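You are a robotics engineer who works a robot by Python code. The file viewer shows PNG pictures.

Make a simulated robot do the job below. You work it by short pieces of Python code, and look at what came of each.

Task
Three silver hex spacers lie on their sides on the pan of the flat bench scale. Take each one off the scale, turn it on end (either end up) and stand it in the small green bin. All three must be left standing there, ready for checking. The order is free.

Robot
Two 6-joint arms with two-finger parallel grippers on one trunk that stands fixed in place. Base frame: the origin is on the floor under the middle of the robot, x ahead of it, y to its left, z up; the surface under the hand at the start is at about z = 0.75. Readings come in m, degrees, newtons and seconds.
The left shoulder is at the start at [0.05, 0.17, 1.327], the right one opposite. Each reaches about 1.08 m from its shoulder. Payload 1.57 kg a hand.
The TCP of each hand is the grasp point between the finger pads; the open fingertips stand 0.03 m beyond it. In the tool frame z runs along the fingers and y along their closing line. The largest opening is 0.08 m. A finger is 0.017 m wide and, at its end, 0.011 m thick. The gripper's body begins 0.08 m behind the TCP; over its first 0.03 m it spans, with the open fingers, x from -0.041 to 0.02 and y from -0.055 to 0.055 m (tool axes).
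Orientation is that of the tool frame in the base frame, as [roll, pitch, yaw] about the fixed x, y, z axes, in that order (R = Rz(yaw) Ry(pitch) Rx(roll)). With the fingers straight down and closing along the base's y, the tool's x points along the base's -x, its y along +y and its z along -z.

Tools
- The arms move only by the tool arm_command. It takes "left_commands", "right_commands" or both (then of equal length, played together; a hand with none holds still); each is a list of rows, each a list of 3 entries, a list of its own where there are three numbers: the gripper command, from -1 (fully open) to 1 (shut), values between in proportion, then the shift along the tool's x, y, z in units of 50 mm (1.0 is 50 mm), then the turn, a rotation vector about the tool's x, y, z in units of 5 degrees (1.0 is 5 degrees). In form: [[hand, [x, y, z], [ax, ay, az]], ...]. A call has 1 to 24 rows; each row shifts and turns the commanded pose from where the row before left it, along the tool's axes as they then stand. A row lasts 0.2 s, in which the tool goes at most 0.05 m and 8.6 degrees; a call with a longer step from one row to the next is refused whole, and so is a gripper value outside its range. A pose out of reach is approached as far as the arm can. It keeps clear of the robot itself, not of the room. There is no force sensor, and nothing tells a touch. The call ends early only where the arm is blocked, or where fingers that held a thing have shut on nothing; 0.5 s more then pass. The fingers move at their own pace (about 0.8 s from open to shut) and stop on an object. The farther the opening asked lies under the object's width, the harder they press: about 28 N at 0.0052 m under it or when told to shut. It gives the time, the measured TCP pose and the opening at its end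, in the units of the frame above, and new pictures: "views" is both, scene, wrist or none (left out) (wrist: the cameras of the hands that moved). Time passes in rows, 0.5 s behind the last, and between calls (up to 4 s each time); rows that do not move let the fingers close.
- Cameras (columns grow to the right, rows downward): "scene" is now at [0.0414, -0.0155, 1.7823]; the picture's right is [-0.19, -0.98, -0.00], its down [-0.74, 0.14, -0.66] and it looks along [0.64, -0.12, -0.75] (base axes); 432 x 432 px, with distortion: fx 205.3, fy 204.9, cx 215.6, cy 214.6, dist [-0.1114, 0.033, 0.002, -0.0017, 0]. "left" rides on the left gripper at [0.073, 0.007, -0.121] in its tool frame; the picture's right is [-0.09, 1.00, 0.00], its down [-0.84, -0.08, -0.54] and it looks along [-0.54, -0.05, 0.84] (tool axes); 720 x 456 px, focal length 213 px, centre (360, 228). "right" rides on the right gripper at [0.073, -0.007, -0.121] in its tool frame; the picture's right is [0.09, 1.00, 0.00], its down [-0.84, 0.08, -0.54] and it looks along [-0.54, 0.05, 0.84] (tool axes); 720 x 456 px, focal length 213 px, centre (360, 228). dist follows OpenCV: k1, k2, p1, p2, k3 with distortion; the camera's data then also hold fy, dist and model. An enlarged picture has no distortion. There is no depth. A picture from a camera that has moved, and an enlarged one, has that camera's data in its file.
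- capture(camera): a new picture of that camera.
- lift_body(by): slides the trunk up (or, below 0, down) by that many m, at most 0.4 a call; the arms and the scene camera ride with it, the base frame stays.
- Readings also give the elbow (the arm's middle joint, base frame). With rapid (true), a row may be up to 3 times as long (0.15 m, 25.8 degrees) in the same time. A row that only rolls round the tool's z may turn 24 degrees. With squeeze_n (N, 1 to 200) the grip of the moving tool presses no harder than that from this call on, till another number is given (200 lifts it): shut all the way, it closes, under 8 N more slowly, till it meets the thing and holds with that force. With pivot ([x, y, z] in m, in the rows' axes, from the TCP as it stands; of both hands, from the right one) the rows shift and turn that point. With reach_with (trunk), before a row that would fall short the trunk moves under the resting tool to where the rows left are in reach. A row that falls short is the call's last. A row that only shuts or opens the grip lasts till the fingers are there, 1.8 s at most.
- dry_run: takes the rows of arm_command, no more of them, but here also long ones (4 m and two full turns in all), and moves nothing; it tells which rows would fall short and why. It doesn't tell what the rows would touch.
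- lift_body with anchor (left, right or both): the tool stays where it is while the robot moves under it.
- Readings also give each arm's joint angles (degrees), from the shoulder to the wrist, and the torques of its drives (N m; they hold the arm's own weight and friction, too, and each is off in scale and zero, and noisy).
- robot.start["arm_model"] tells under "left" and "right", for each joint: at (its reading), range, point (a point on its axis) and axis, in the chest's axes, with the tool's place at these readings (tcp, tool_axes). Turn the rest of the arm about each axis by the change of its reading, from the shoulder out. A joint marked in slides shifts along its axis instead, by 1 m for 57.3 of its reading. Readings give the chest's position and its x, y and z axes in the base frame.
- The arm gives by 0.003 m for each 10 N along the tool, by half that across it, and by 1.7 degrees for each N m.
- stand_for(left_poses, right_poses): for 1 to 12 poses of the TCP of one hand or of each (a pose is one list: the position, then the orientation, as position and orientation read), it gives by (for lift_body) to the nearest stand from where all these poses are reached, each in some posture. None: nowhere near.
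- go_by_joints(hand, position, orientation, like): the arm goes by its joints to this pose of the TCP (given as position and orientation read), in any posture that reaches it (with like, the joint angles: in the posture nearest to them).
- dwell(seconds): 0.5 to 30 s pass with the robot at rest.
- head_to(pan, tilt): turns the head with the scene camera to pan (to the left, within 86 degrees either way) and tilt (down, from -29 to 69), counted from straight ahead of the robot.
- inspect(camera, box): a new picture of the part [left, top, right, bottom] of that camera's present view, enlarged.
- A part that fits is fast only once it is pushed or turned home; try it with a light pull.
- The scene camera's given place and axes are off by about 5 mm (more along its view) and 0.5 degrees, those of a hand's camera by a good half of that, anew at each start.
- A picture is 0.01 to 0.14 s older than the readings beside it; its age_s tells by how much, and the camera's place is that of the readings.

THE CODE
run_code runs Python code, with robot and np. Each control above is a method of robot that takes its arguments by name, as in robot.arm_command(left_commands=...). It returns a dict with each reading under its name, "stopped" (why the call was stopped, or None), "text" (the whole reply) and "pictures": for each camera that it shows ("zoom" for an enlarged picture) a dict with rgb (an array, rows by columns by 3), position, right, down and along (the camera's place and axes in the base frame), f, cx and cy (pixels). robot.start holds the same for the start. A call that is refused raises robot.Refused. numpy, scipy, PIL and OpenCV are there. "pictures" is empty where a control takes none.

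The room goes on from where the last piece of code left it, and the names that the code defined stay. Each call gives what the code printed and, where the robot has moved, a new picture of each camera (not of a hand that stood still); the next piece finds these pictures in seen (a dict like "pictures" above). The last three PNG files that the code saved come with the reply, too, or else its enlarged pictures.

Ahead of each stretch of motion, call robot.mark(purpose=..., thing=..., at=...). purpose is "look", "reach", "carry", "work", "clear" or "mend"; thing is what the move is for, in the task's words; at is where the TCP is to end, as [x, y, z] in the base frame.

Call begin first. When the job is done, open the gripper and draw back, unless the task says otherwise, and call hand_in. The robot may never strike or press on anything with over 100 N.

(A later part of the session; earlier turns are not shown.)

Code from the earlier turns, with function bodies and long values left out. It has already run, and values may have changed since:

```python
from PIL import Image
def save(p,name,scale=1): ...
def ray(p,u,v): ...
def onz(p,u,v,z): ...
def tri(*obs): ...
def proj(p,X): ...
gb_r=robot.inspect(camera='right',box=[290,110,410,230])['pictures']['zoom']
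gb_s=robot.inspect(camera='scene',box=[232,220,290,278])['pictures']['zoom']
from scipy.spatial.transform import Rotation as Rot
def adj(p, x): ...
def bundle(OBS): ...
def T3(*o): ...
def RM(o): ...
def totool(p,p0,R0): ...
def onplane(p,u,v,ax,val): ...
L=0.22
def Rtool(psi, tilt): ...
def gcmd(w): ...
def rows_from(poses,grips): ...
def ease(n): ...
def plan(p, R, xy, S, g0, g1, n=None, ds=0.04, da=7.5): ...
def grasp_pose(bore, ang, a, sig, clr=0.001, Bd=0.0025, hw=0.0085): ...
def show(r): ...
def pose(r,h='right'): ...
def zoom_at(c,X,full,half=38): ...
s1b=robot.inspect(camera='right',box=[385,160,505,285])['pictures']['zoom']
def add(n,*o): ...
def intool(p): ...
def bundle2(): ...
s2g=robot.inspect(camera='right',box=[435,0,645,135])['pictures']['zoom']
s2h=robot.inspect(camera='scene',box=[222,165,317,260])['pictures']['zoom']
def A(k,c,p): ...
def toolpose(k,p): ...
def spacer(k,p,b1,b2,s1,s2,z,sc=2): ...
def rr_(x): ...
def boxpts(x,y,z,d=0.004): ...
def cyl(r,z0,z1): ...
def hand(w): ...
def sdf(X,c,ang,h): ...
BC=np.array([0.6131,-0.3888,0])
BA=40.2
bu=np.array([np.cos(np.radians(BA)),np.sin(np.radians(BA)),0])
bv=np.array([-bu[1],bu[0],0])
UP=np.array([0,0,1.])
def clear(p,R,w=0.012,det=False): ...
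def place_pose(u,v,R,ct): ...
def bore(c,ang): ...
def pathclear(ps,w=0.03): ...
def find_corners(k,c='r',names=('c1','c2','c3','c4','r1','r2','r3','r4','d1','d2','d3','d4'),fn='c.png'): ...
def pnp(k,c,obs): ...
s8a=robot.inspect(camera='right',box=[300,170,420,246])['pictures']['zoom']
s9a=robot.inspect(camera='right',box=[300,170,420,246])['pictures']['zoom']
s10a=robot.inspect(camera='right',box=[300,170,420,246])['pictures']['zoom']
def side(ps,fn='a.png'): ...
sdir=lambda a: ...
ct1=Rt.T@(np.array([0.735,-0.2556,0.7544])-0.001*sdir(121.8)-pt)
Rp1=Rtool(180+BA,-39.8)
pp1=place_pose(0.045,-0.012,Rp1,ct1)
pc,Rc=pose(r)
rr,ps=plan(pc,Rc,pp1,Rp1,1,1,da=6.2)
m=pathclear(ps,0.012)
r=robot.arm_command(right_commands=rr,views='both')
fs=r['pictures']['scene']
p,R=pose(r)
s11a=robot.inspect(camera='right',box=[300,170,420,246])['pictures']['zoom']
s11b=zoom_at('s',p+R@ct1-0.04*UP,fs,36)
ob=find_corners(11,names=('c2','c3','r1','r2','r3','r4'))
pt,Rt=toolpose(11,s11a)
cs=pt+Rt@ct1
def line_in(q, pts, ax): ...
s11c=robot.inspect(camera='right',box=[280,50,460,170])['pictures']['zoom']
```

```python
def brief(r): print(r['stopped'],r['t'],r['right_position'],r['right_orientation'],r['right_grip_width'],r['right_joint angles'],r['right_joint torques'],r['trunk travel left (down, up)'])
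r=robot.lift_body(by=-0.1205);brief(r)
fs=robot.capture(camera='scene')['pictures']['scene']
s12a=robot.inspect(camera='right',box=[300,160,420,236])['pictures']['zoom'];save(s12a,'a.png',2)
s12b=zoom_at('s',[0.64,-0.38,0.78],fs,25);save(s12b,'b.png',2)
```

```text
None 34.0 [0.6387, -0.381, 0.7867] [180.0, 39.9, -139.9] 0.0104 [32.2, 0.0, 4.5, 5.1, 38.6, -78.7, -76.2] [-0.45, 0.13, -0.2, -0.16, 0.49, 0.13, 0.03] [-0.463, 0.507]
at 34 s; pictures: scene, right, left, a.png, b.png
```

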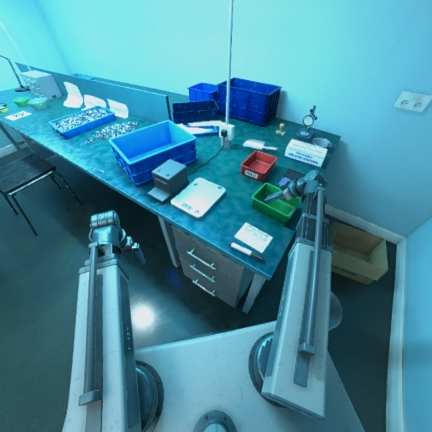

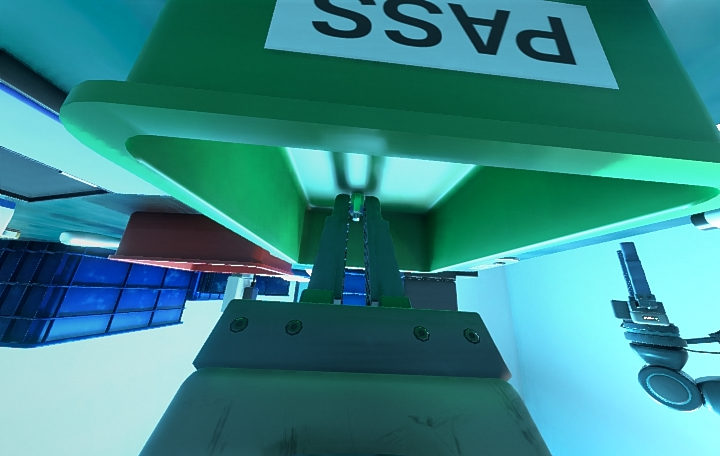

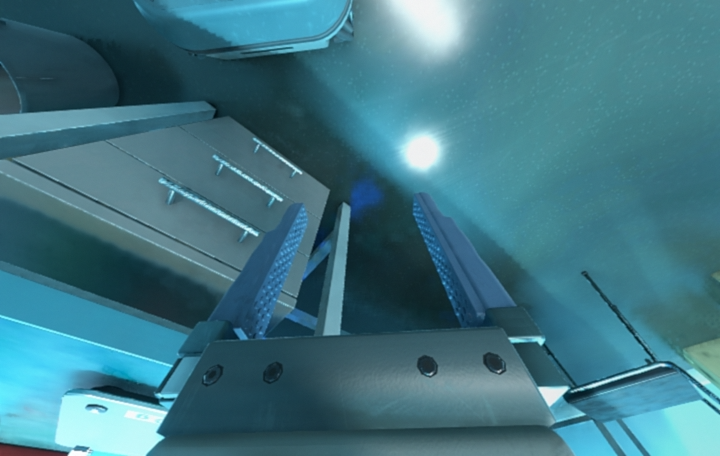

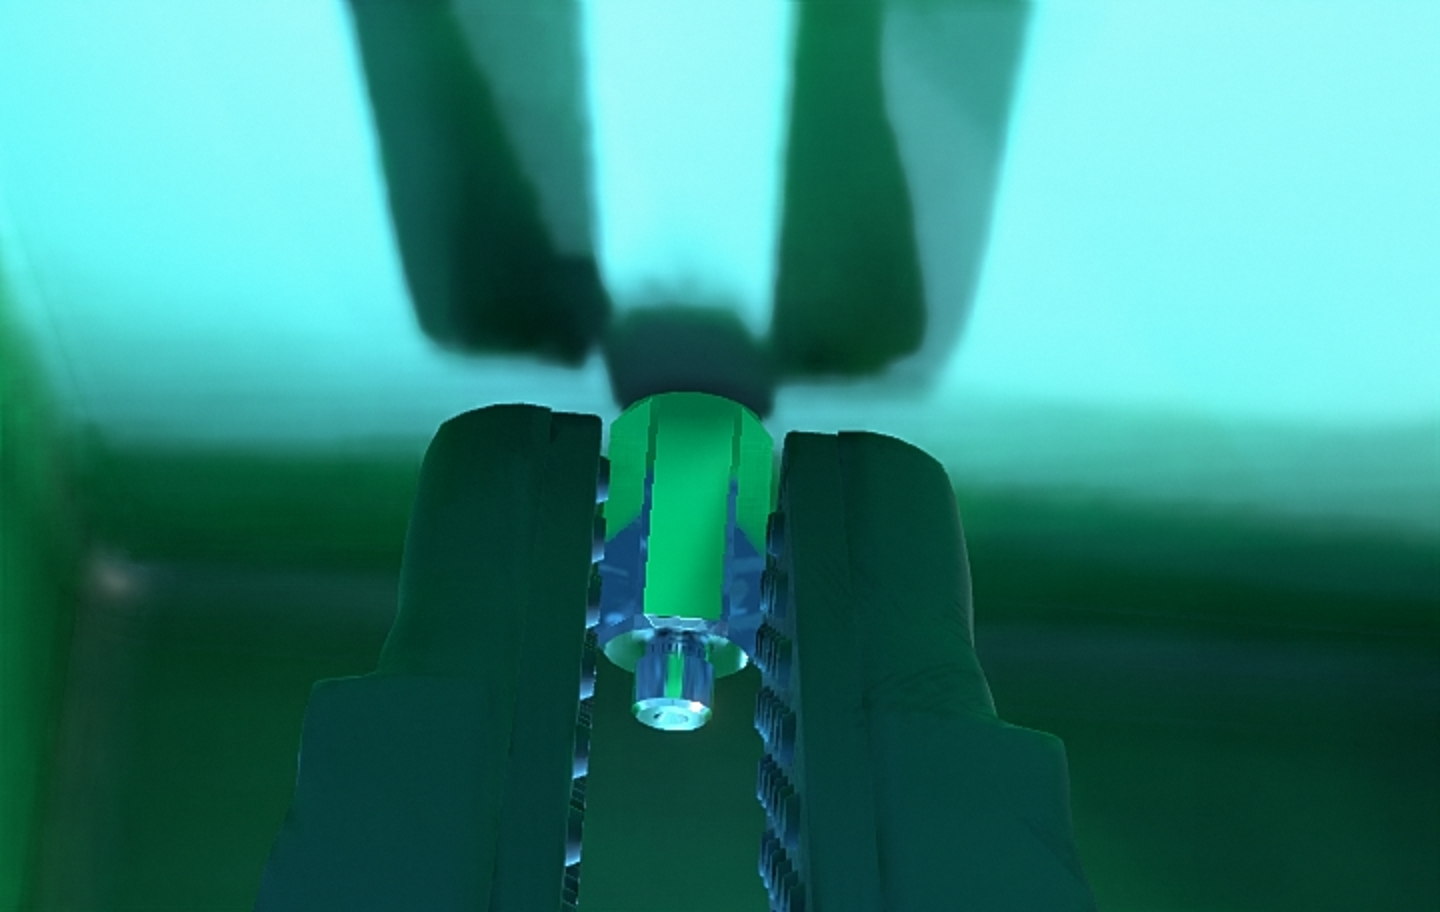

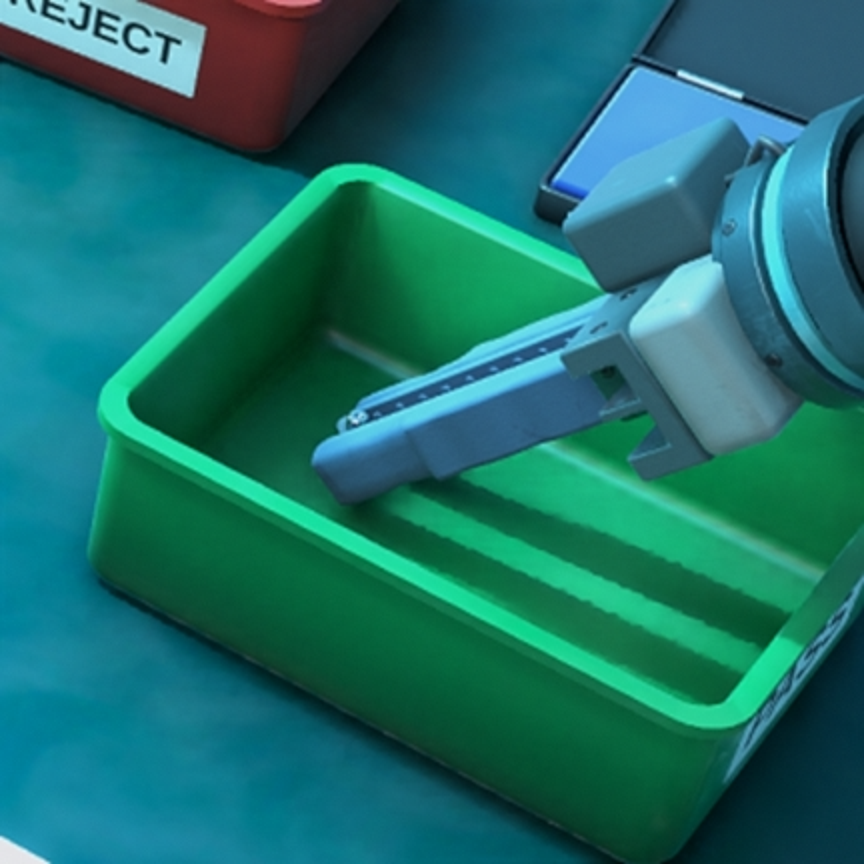

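```python
r=robot.lift_body(by=-0.001);brief(r)
s13a=robot.inspect(camera='right',box=[300,160,420,236])['pictures']['zoom']
def side2(ps,fn='a.png',box=(100,390,200,500)):
    a,b,c,d=box;W=Image.new('RGB',((d-c)*2*len(ps),(b-a)*2))
    for i,p in enumerate(ps):W.paste(Image.fromarray(p['rgb'][a:b,c:d]).resize(((d-c)*2,(b-a)*2),Image.BICUBIC),((d-c)*2*i,0))
    W.save(fn)
side2([s12a,s13a])
```

```text
None 34.8 [0.6392, -0.3824, 0.7861] [180.0, 39.9, -139.9] 0.0104 [32.2, 0.0, 4.5, 5.1, 38.6, -78.7, -76.2] [-0.44, 0.14, -0.23, -0.14, 0.5, 0.09, 0.06] [-0.462, 0.508]
at 35 s; pictures: scene, a.png
```

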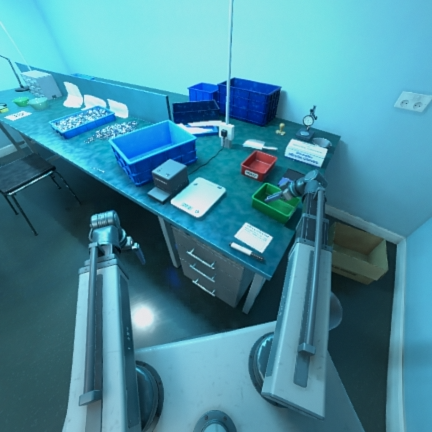

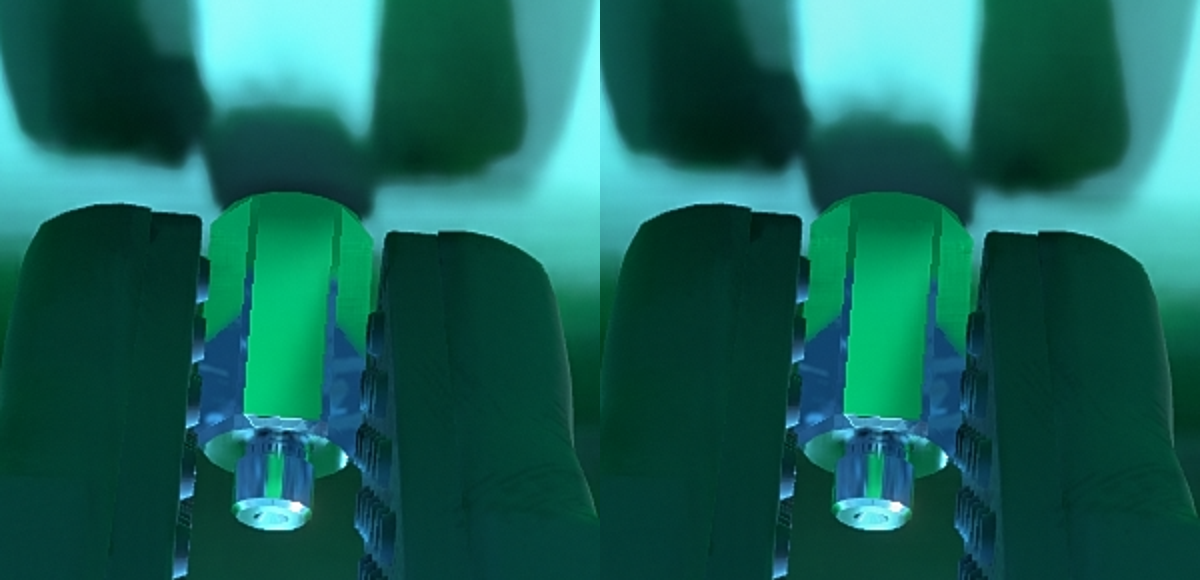

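```python
r=robot.lift_body(by=-0.0013);brief(r)
s14a=robot.inspect(camera='right',box=[300,160,420,236])['pictures']['zoom']
side2([s13a,s14a])
```

```text
None 35.6 [0.6388, -0.3825, 0.7856] [180.0, 40.1, -139.9] 0.0104 [32.3, 0.0, 4.5, 5.1, 38.7, -78.7, -76.3] [-0.31, 0.13, -0.23, -0.16, -0.11, -0.17, 0.04] [-0.46, 0.51]
at 36 s; pictures: scene, a.png
```

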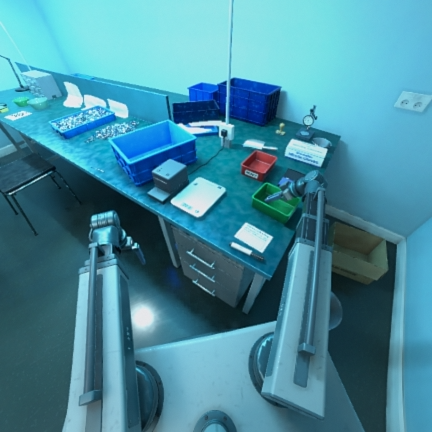

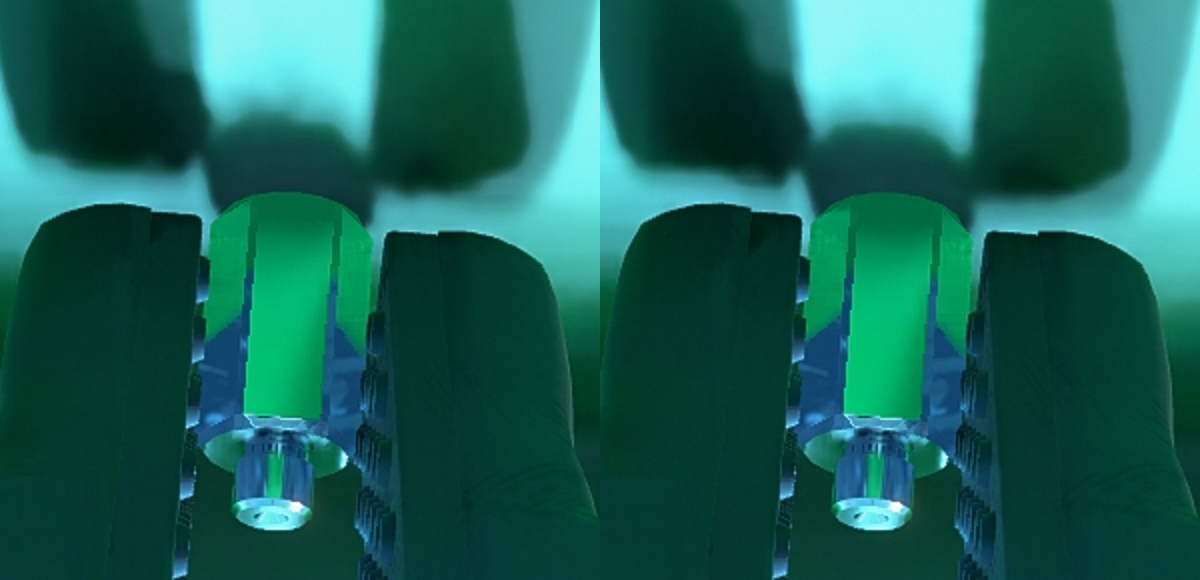

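```python
ZF=0.7533
robot.mark(purpose='clear',thing='silver hex spacer standing in the small green bin',at=[0.639,-0.382,0.91])
r=robot.arm_command(right_commands=[[gcmd(0.028),[0,0,0],[0,0,0]]],views='none');brief(r)
s15a=robot.inspect(camera='right',box=[300,160,420,236])['pictures']['zoom'];save(s15a,'a.png',2)
```

```text
None 36.5 [0.6394, -0.3807, 0.7846] [-179.9, 39.9, -140.0] 0.0276 [32.2, 0.0, 4.5, 5.1, 38.6, -78.7, -76.2] [-0.6, 0.14, -0.02, 0.22, 0.57, 0.19, 0.03] [-0.46, 0.51]
at 37 s; pictures: scene, right, a.png
```

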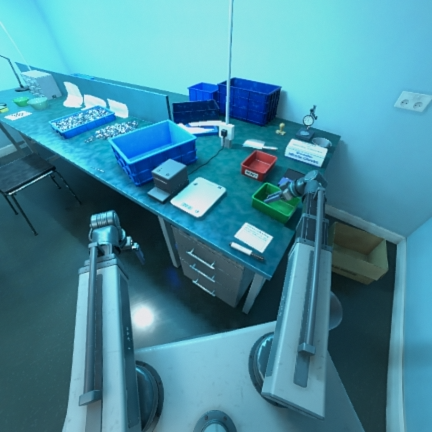

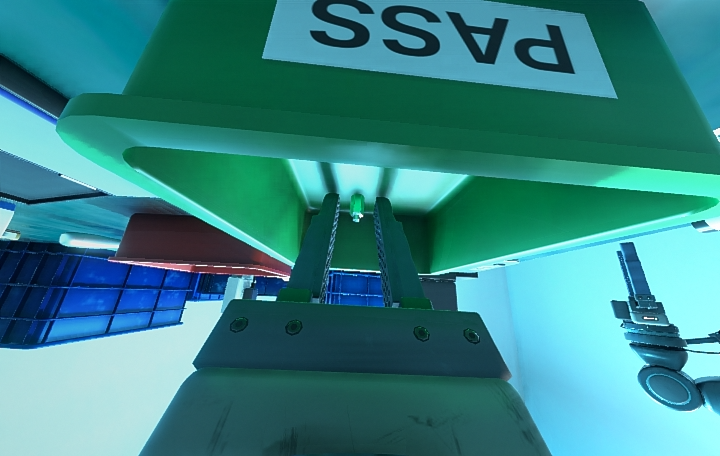

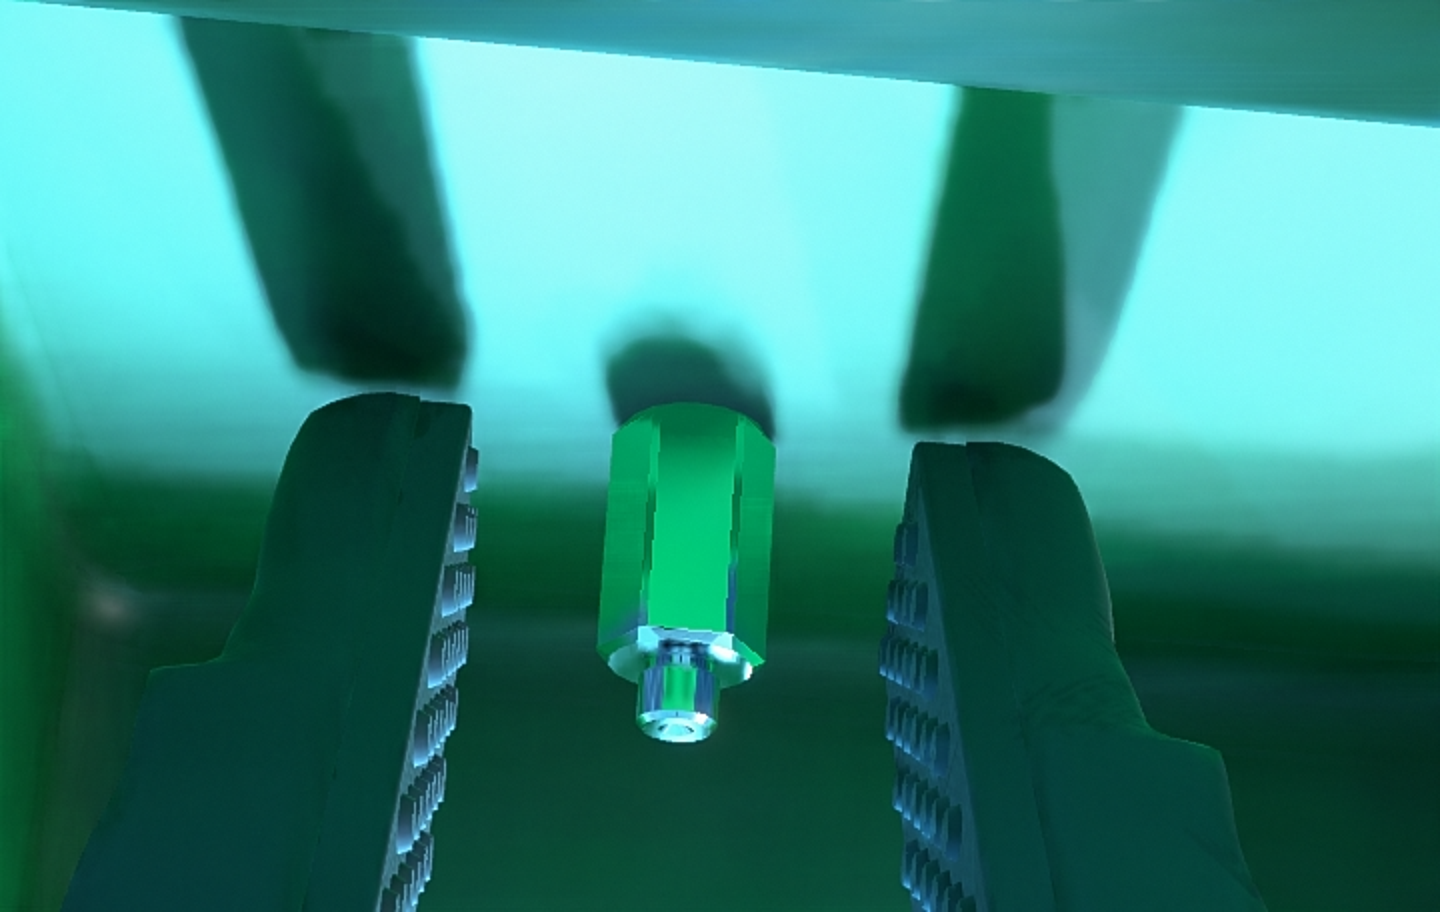

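```python
r=robot.lift_body(by=0.123);brief(r)
ZP=0.7679
pg,Rg=grasp_pose(bore([0.7647,-0.172],53.4),53.4,43,-1,hw=0.008,Bd=0.0022,clr=0.0003)
print(pg,clear(pg,Rg,0.03,True))
pc,Rc=pose(r);pc[:2]=(pc[:2]+2*np.array([0.639,-0.3817]))/3
rr,ps=plan(pc,Rc,pg,Rg,gcmd(0.028),gcmd(0.028));m=pathclear(ps);print(len(rr),m);assert min(m.values(),default=1)>0.018
d=robot.dry_run(right_commands=rr)['text'];print(d);assert 'every row' in d
robot.mark(purpose='reach',thing='silver hex spacer (corner of the pan)',at=list(map(float,pg)))
r=robot.arm_command(right_commands=rr,views='none');brief(r);print('want',ps[-1][0],Rot.from_matrix(Rg).as_euler('xyz',degrees=True))
assert r['stopped'] is None
r=robot.lift_body(by=float(pg[2]+0.024-ps[-1][0][2]));brief(r)
fs=robot.capture(camera='scene')['pictures']['scene']
s16a=robot.inspect(camera='right',box=[300,170,420,246])['pictures']['zoom'];save(s16a,'a.png',2)
s16b=zoom_at('s',[0.80,-0.09,0.85],fs,36);save(s16b,'b.png',2)
ob=find_corners(16);pnp(16,'r',ob)
```

```text
None 38.5 [0.6389, -0.3824, 0.9075] [-179.9, 39.8, -140.0] 0.0276 [32.2, 0.0, 4.5, 5.1, 38.5, -78.7, -76.2] [-0.56, 0.13, -0.28, -0.16, 0.53, 0.16, 0.03] [-0.583, 0.387]
[ 0.7766 -0.1559  0.7956] {'printer': {'fing': 0.0695, 'body': 0.0144, 'cam': 0.0724}, 'scale': {'fing': -0.0001, 'body': 0.0581, 'cam': 0.129}, 'table': {'fing': 0.0179, 'body': 0.0761, 'cam': 0.147}}
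13 {'bin': 0.0249}
right hand would fall short: row 12, 13 (row 12: joint 5 at its end (1 is at the shoulder); short by 0.008 m and 2.0 degrees; no clear posture reaches the last pose from here; with reach_with the robot looks for a place from which the rows are in reach)
Traceback (most recent call last):
  File "code35", line 7, in <module>
    d=robot.dry_run(right_commands=rr)['text'];print(d);assert 'every row' in d
                                                               ^^^^^^^^^^^^^^^^
AssertionError
at 39 s; pictures: scene, right, left
```

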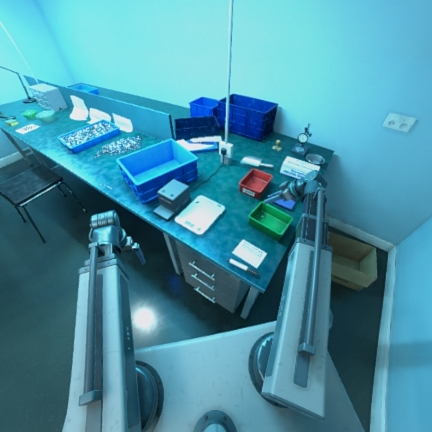

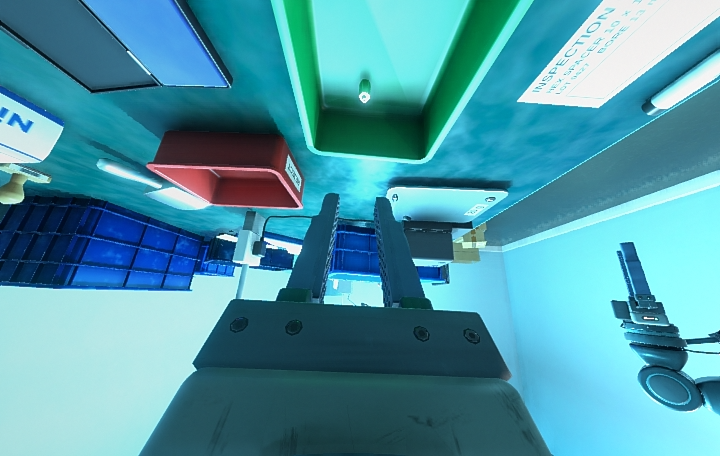

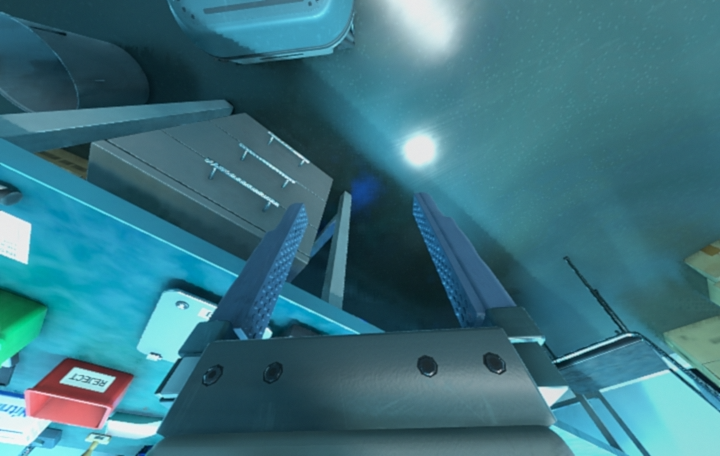

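```python
for a,off in ((35,0),(36,1.5),(37,1.5),(38,1.5)):
    pg,Rg=grasp_pose(bore([0.7647,-0.172],53.4+off),53.4+off,a,-1,hw=0.008,Bd=0.0022,clr=0.0003)
    rr,ps=plan(pc,Rc,pg,Rg,gcmd(0.028),gcmd(0.028));w=pg-L*Rg[:,2];e=w[:2]-[0.05,-0.17];e/=np.linalg.norm(e)
    print(a,off,'pitch',(-90+np.degrees(np.arcsin(e@Rg[:2,2]))).round(1),pathclear(ps),clear(pg,Rg,0.03),robot.dry_run(right_commands=rr)['text'])
pg,Rg=grasp_pose(bore([0.7647,-0.172],54.9),54.9,36,-1,hw=0.008,Bd=0.0022,clr=0.0003)
ct2=Rg.T@(np.array([0.7647,-0.172,0.7729])-pg);print(ct2)
for b in (49,50,51,52):
    for u in (0.012,0.018):
        R=Rtool(180+BA,-b);print(b,u,clear(place_pose(u,-0.012,R,ct2),R,0.028,True)['bin'])
```

```text
35 0 pitch -113.8 {'bin': 0.0267} {'printer': 0.0328, 'scale': -0.0001, 'table': 0.0179} every row is in reach
36 1.5 pitch -113.9 {'bin': 0.0262} {'printer': 0.0311, 'scale': -0.0001, 'table': 0.0179} every row is in reach
37 1.5 pitch -114.6 {'bin': 0.0269} {'printer': 0.029, 'scale': -0.0001, 'table': 0.0179} every row is in reach
38 1.5 pitch -115.3 {'bin': 0.0265} {'printer': 0.0264, 'scale': -0.0001, 'table': 0.0179} every row is in reach
[0.0001 0.     0.0301]
49 0.012 {'fing': 0.0126, 'body': 0.01, 'cam': 0.0422}
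49 0.018 {'fing': 0.0132, 'body': 0.01, 'cam': 0.0376}
50 0.012 {'fing': 0.0109, 'body': 0.0084, 'cam': 0.0417}
50 0.018 {'fing': 0.0127, 'body': 0.0084, 'cam': 0.0371}
51 0.012 {'fing': 0.0092, 'body': 0.0067, 'cam': 0.0411}
51 0.018 {'fing': 0.0123, 'body': 0.0067, 'cam': 0.0365}
52 0.012 {'fing': 0.0075, 'body': 0.0049, 'cam': 0.0407}
52 0.018 {'fing': 0.0111, 'body': 0.0049, 'cam': 0.036}
at 39 s; pictures: scene
```

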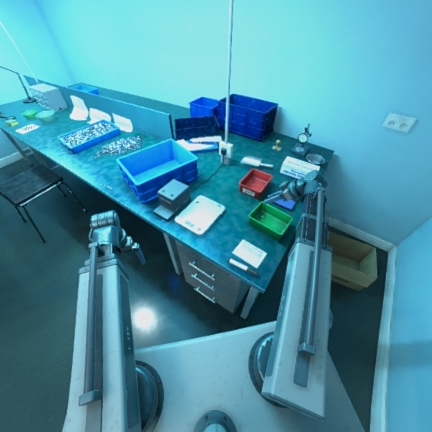

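```python
pg,Rg=grasp_pose(bore([0.7647,-0.1718],54.6),54.6,36.3,-1,hw=0.008,Bd=0.0022,clr=0.0003)
rr,ps=plan(pc,Rc,pg,Rg,gcmd(0.028),gcmd(0.028))
robot.mark(purpose='reach',thing='silver hex spacer (corner of the pan)',at=list(map(float,pg)))
r=robot.arm_command(right_commands=rr,views='none');brief(r);print('want',ps[-1][0],Rot.from_matrix(Rg).as_euler('xyz',degrees=True))
assert r['stopped'] is None
r=robot.lift_body(by=float(pg[2]+0.024-ps[-1][0][2]));brief(r)
fs=robot.capture(camera='scene')['pictures']['scene']
s16a=robot.inspect(camera='right',box=[300,170,420,246])['pictures']['zoom'];save(s16a,'a.png',2)
s16b=zoom_at('s',[0.80,-0.09,0.85],fs,36);save(s16b,'b.png',2)
ob=find_corners(16);pnp(16,'r',ob)
```

```text
None 41.4 [0.7741, -0.1582, 0.8988] [179.9, -36.4, -125.2] 0.0276 [-8.5, 0.0, 11.4, 12.0, -28.0, -114.2, -52.3] [-0.47, 0.13, -0.04, 0.1, -0.37, -0.42, -0.01] [-0.583, 0.387]
want [ 0.7751 -0.1572  0.8992] [-180.   -36.3 -125.4]
None 42.8 [0.7755, -0.1566, 0.8206] [179.9, -36.2, -125.2] 0.0276 [-8.5, 0.0, 11.4, 12.0, -27.8, -114.1, -52.3] [-0.34, 0.13, 0.31, -0.08, -0.42, -0.34, 0.03] [-0.505, 0.465]
pnp [-0.0006 -0.0001  0.0009  0.0028  0.0034  0.0006] {'c2': [-0.2, -0.9], 'c3': [-0.6, -1.6], 'r1': [0.3, 0.2], 'r2': [0.9, 0.4], 'r3': [-0.8, -0.5], 'r4': [0.1, -0.2], 'd1': [-2.6, 1.0], 'd2': [5.5, 2.1], 'd3': [1.9, 0.9], 'd4': [-3.3, -2.1]}
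at 43 s; pictures: scene, right, left, a.png, b.png, c.png
```

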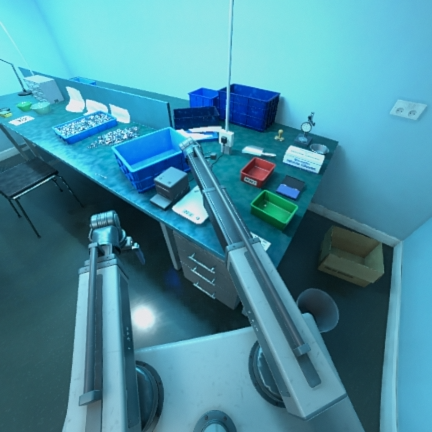

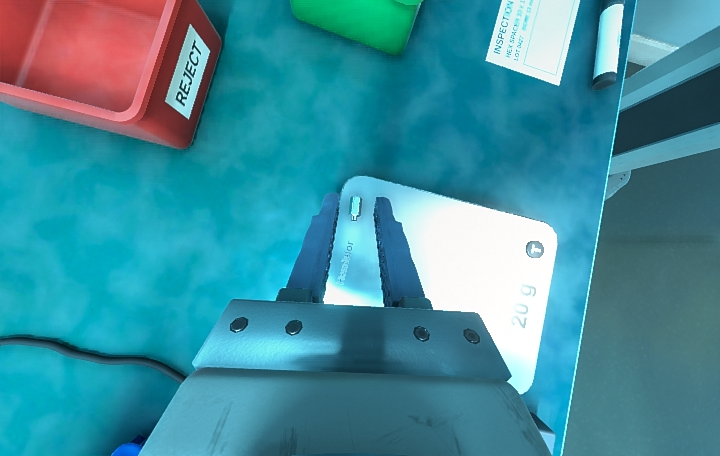

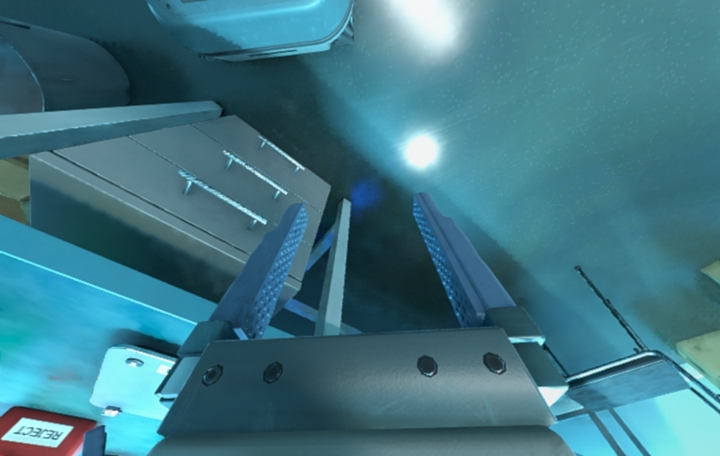

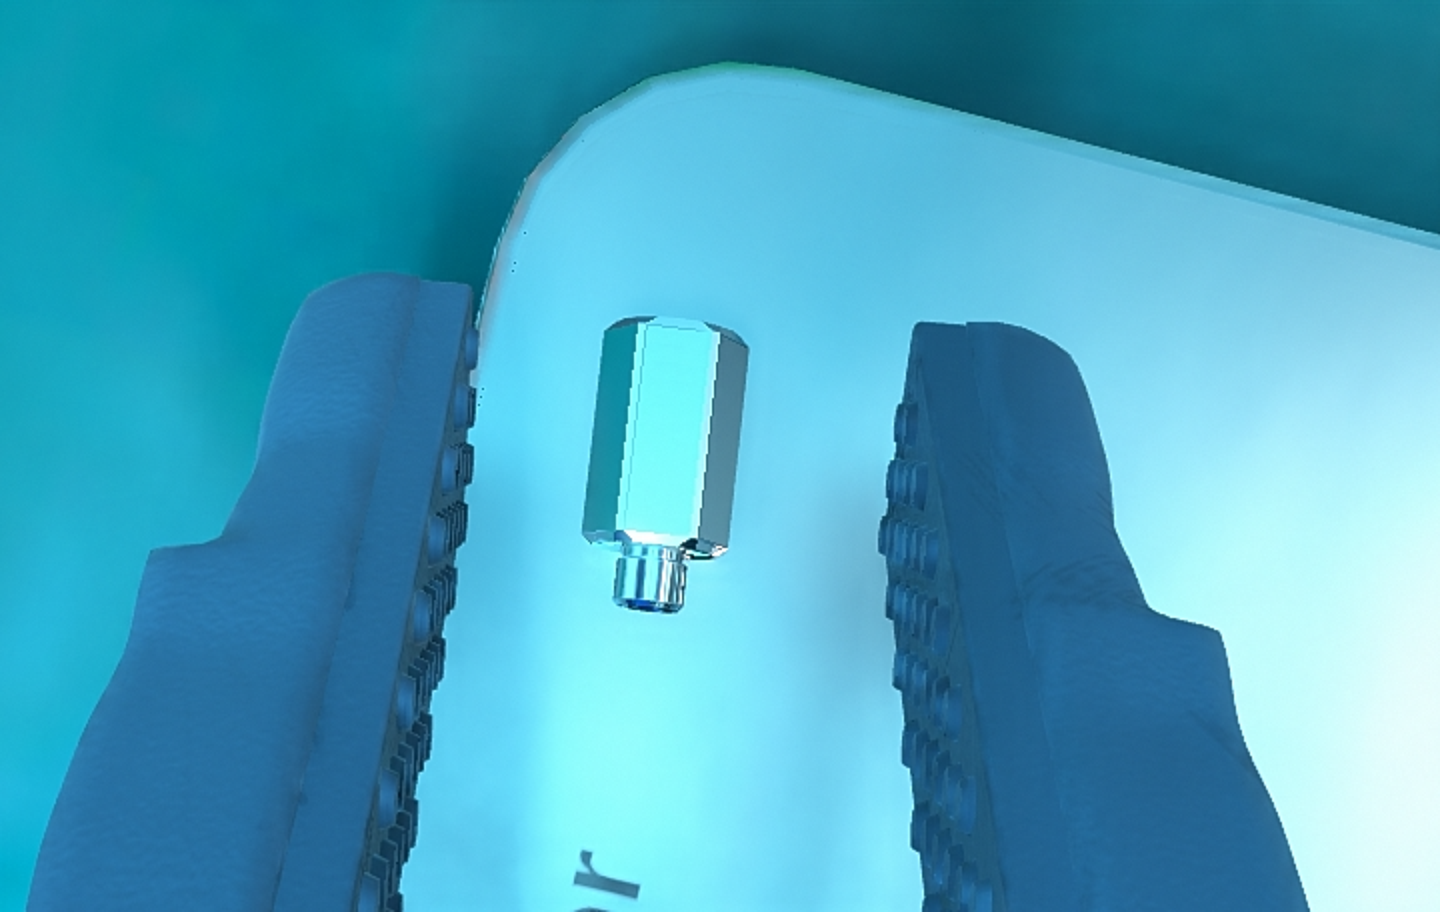

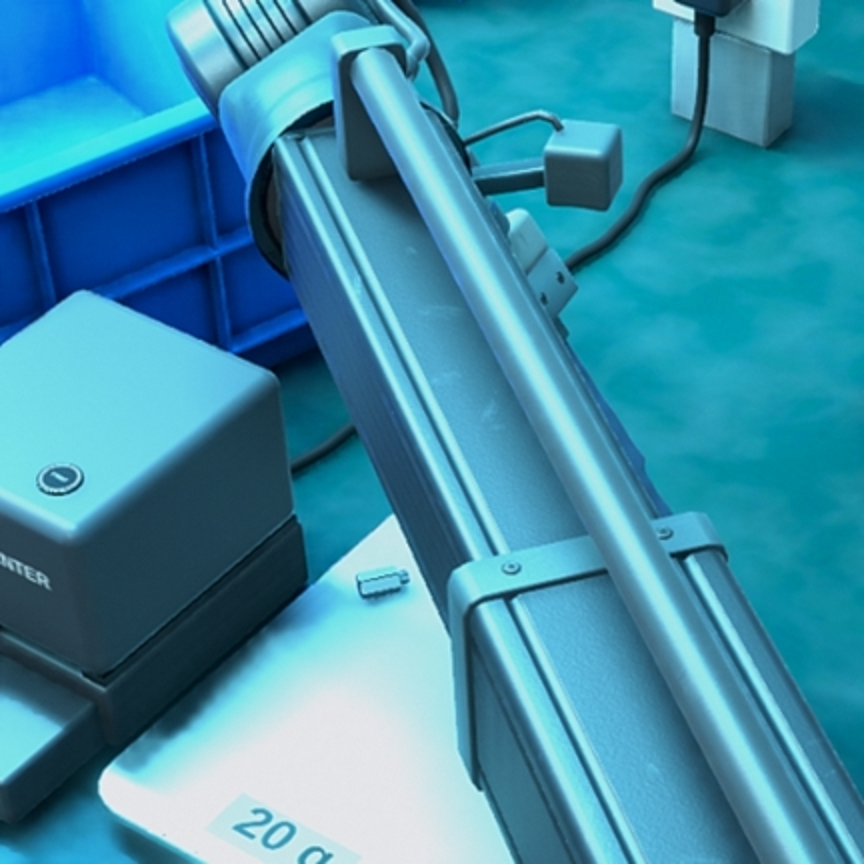

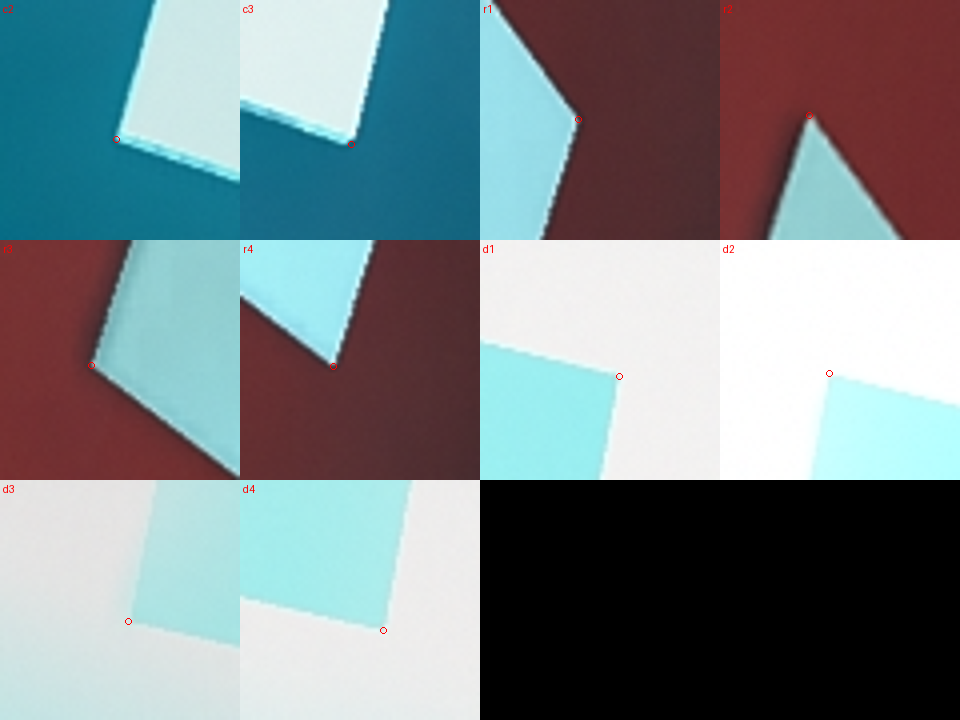

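```python
pt,Rt=toolpose(16,s16a);print('tool',pt,Rot.from_matrix(Rt).as_euler('xyz',degrees=True))
spacer(16,s16a,(603,333),(749,346),(582,534),(730,547),0.7729)
print('A',pt+Rt@[-0.008,0,0.03],'B',pt+Rt@[0.008,0,0.03])
```

```text
tool [ 0.7762 -0.1562  0.8198] [ 179.7794  -36.3841 -125.1949]
centre [ 0.7653 -0.1724  0.7729] len 0.0155 w 0.0112 ang 53.3
A [ 0.7695 -0.1655  0.7909] B [ 0.7621 -0.176   0.8004]
at 43 s; pictures: none, as the robot has not moved
```

```python
r=robot.lift_body(by=-0.0229);brief(r)
s17a=robot.inspect(camera='right',box=[300,170,420,246])['pictures']['zoom'];save(s17a,'a.png',2)
ob=find_corners(17,fn='/tmp/x.png');pnp(17,'r',ob)
pt,Rt=toolpose(17,s17a);print('tool',pt,Rot.from_matrix(Rt).as_euler('xyz',degrees=True));print('A',pt+Rt@[-0.008,0,0.03],'B',pt+Rt@[0.008,0,0.03])
```

```text
None 43.8 [0.7751, -0.1586, 0.7975] [179.9, -36.3, -125.2] 0.0276 [-8.5, 0.0, 11.4, 12.0, -27.9, -114.1, -52.3] [0.03, 0.13, -0.19, -0.07, -0.42, -0.32, 0.02] [-0.482, 0.488]
pnp [-0.0015  0.0001  0.0002  0.0033  0.0009  0.0008] {'c2': [-0.5, -0.9], 'c3': [-0.6, -1.5], 'r1': [0.7, 0.6], 'r3': [-0.2, -0.4], 'r4': [0.1, -0.5], 'd1': [-2.8, 1.3], 'd2': [6.3, 2.4], 'd3': [2.6, 1.2], 'd4': [-3.7, -2.8]}
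tool [ 0.7763 -0.1563  0.7966] [ 179.7827  -36.4689 -125.1975]
A [ 0.7696 -0.1656  0.7678] B [ 0.7622 -0.1761  0.7773]
at 44 s; pictures: scene, right, left, a.png, x.png
```

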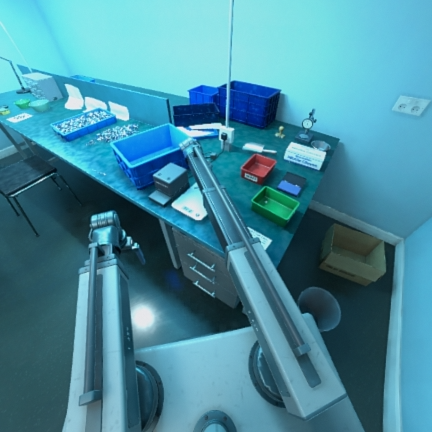

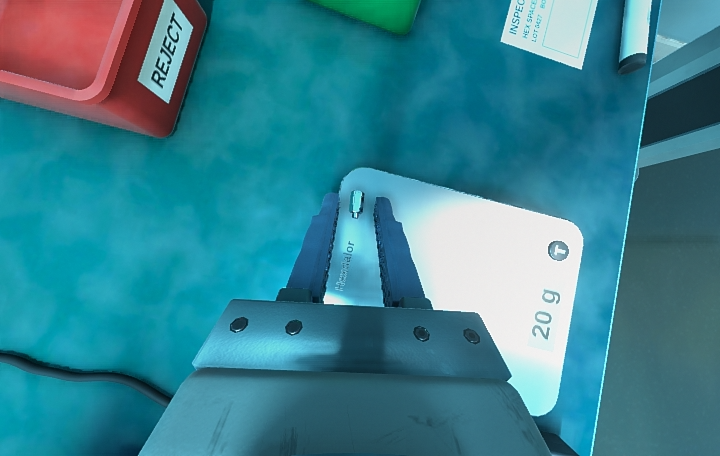

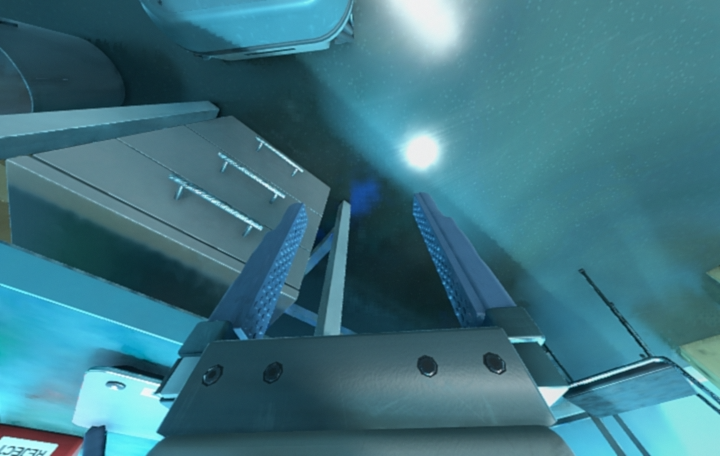

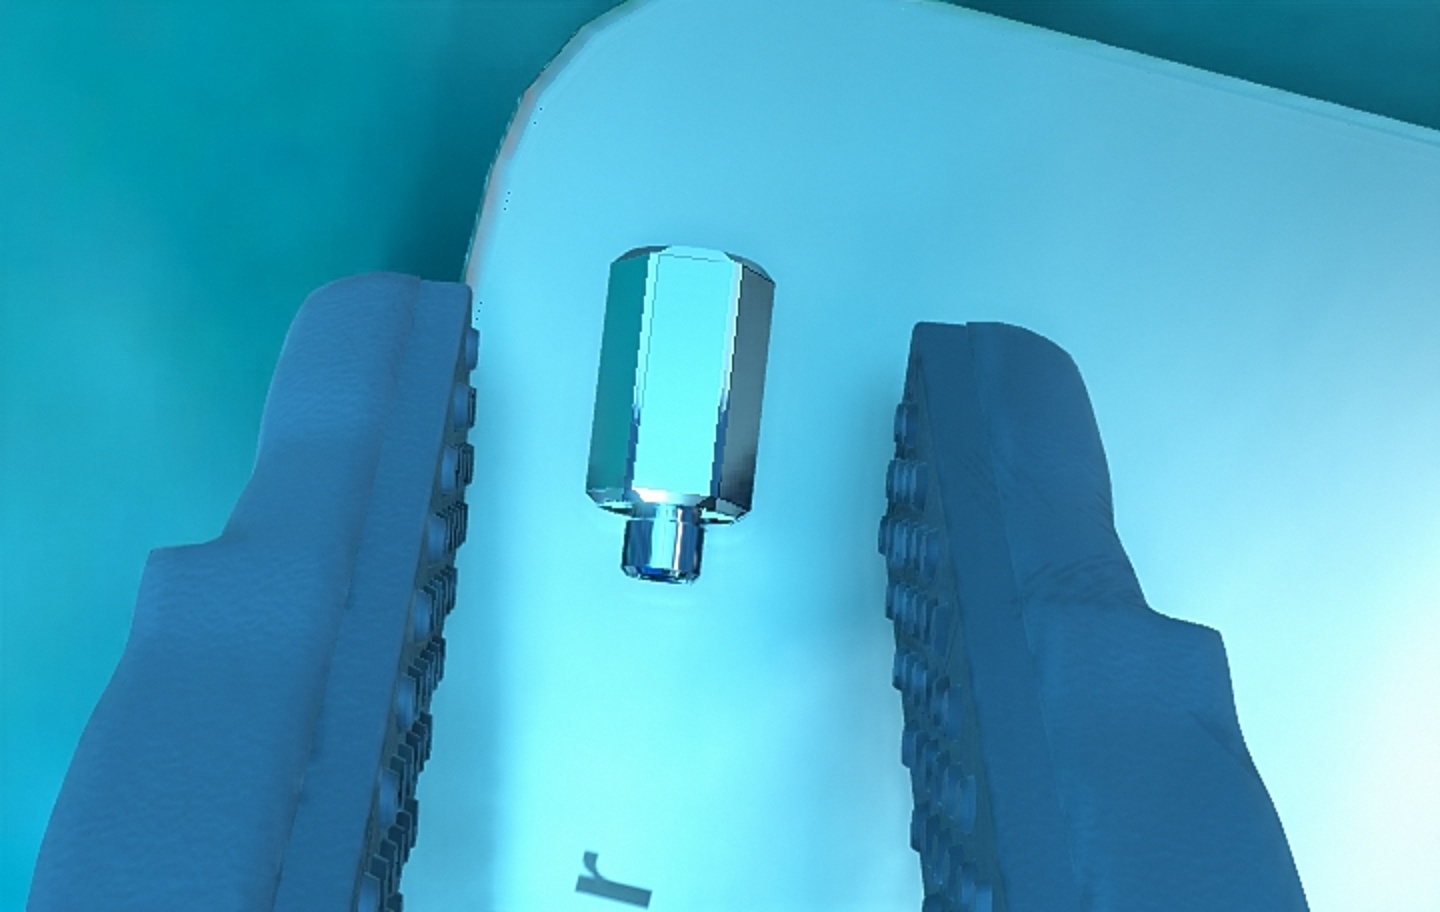

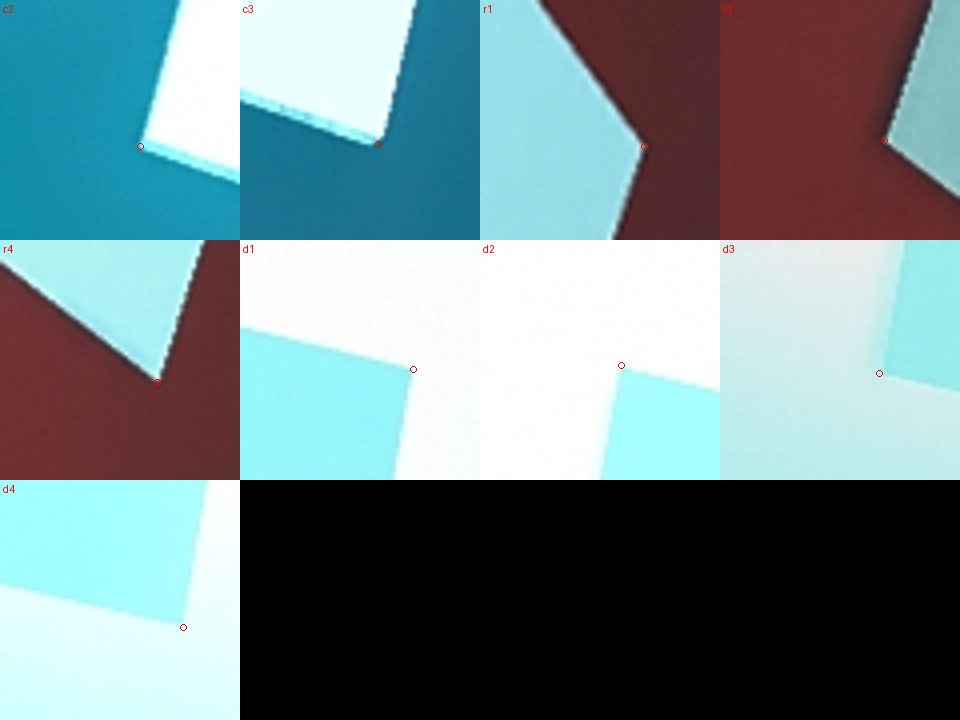

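```python
sh=Rt.T@(-0.0017*sdir(54.8))/0.05
r=robot.arm_command(right_commands=[[gcmd(0.020),list(map(float,sh)),[0,0,0]],[1,[0,0,0],[0,0,0]]],views='none');brief(r)
s18a=robot.inspect(camera='right',box=[300,170,420,246])['pictures']['zoom'];save(s18a,'a.png',2)
```

```text
None 44.9 [0.7749, -0.1585, 0.7985] [179.9, -36.2, -125.2] 0.0103 [-8.4, 0.0, 11.4, 12.0, -27.9, -114.1, -52.4] [0.32, 0.12, -0.44, -0.05, -0.26, -0.24, -0.01] [-0.482, 0.488]
at 45 s; pictures: scene, right, a.png
```

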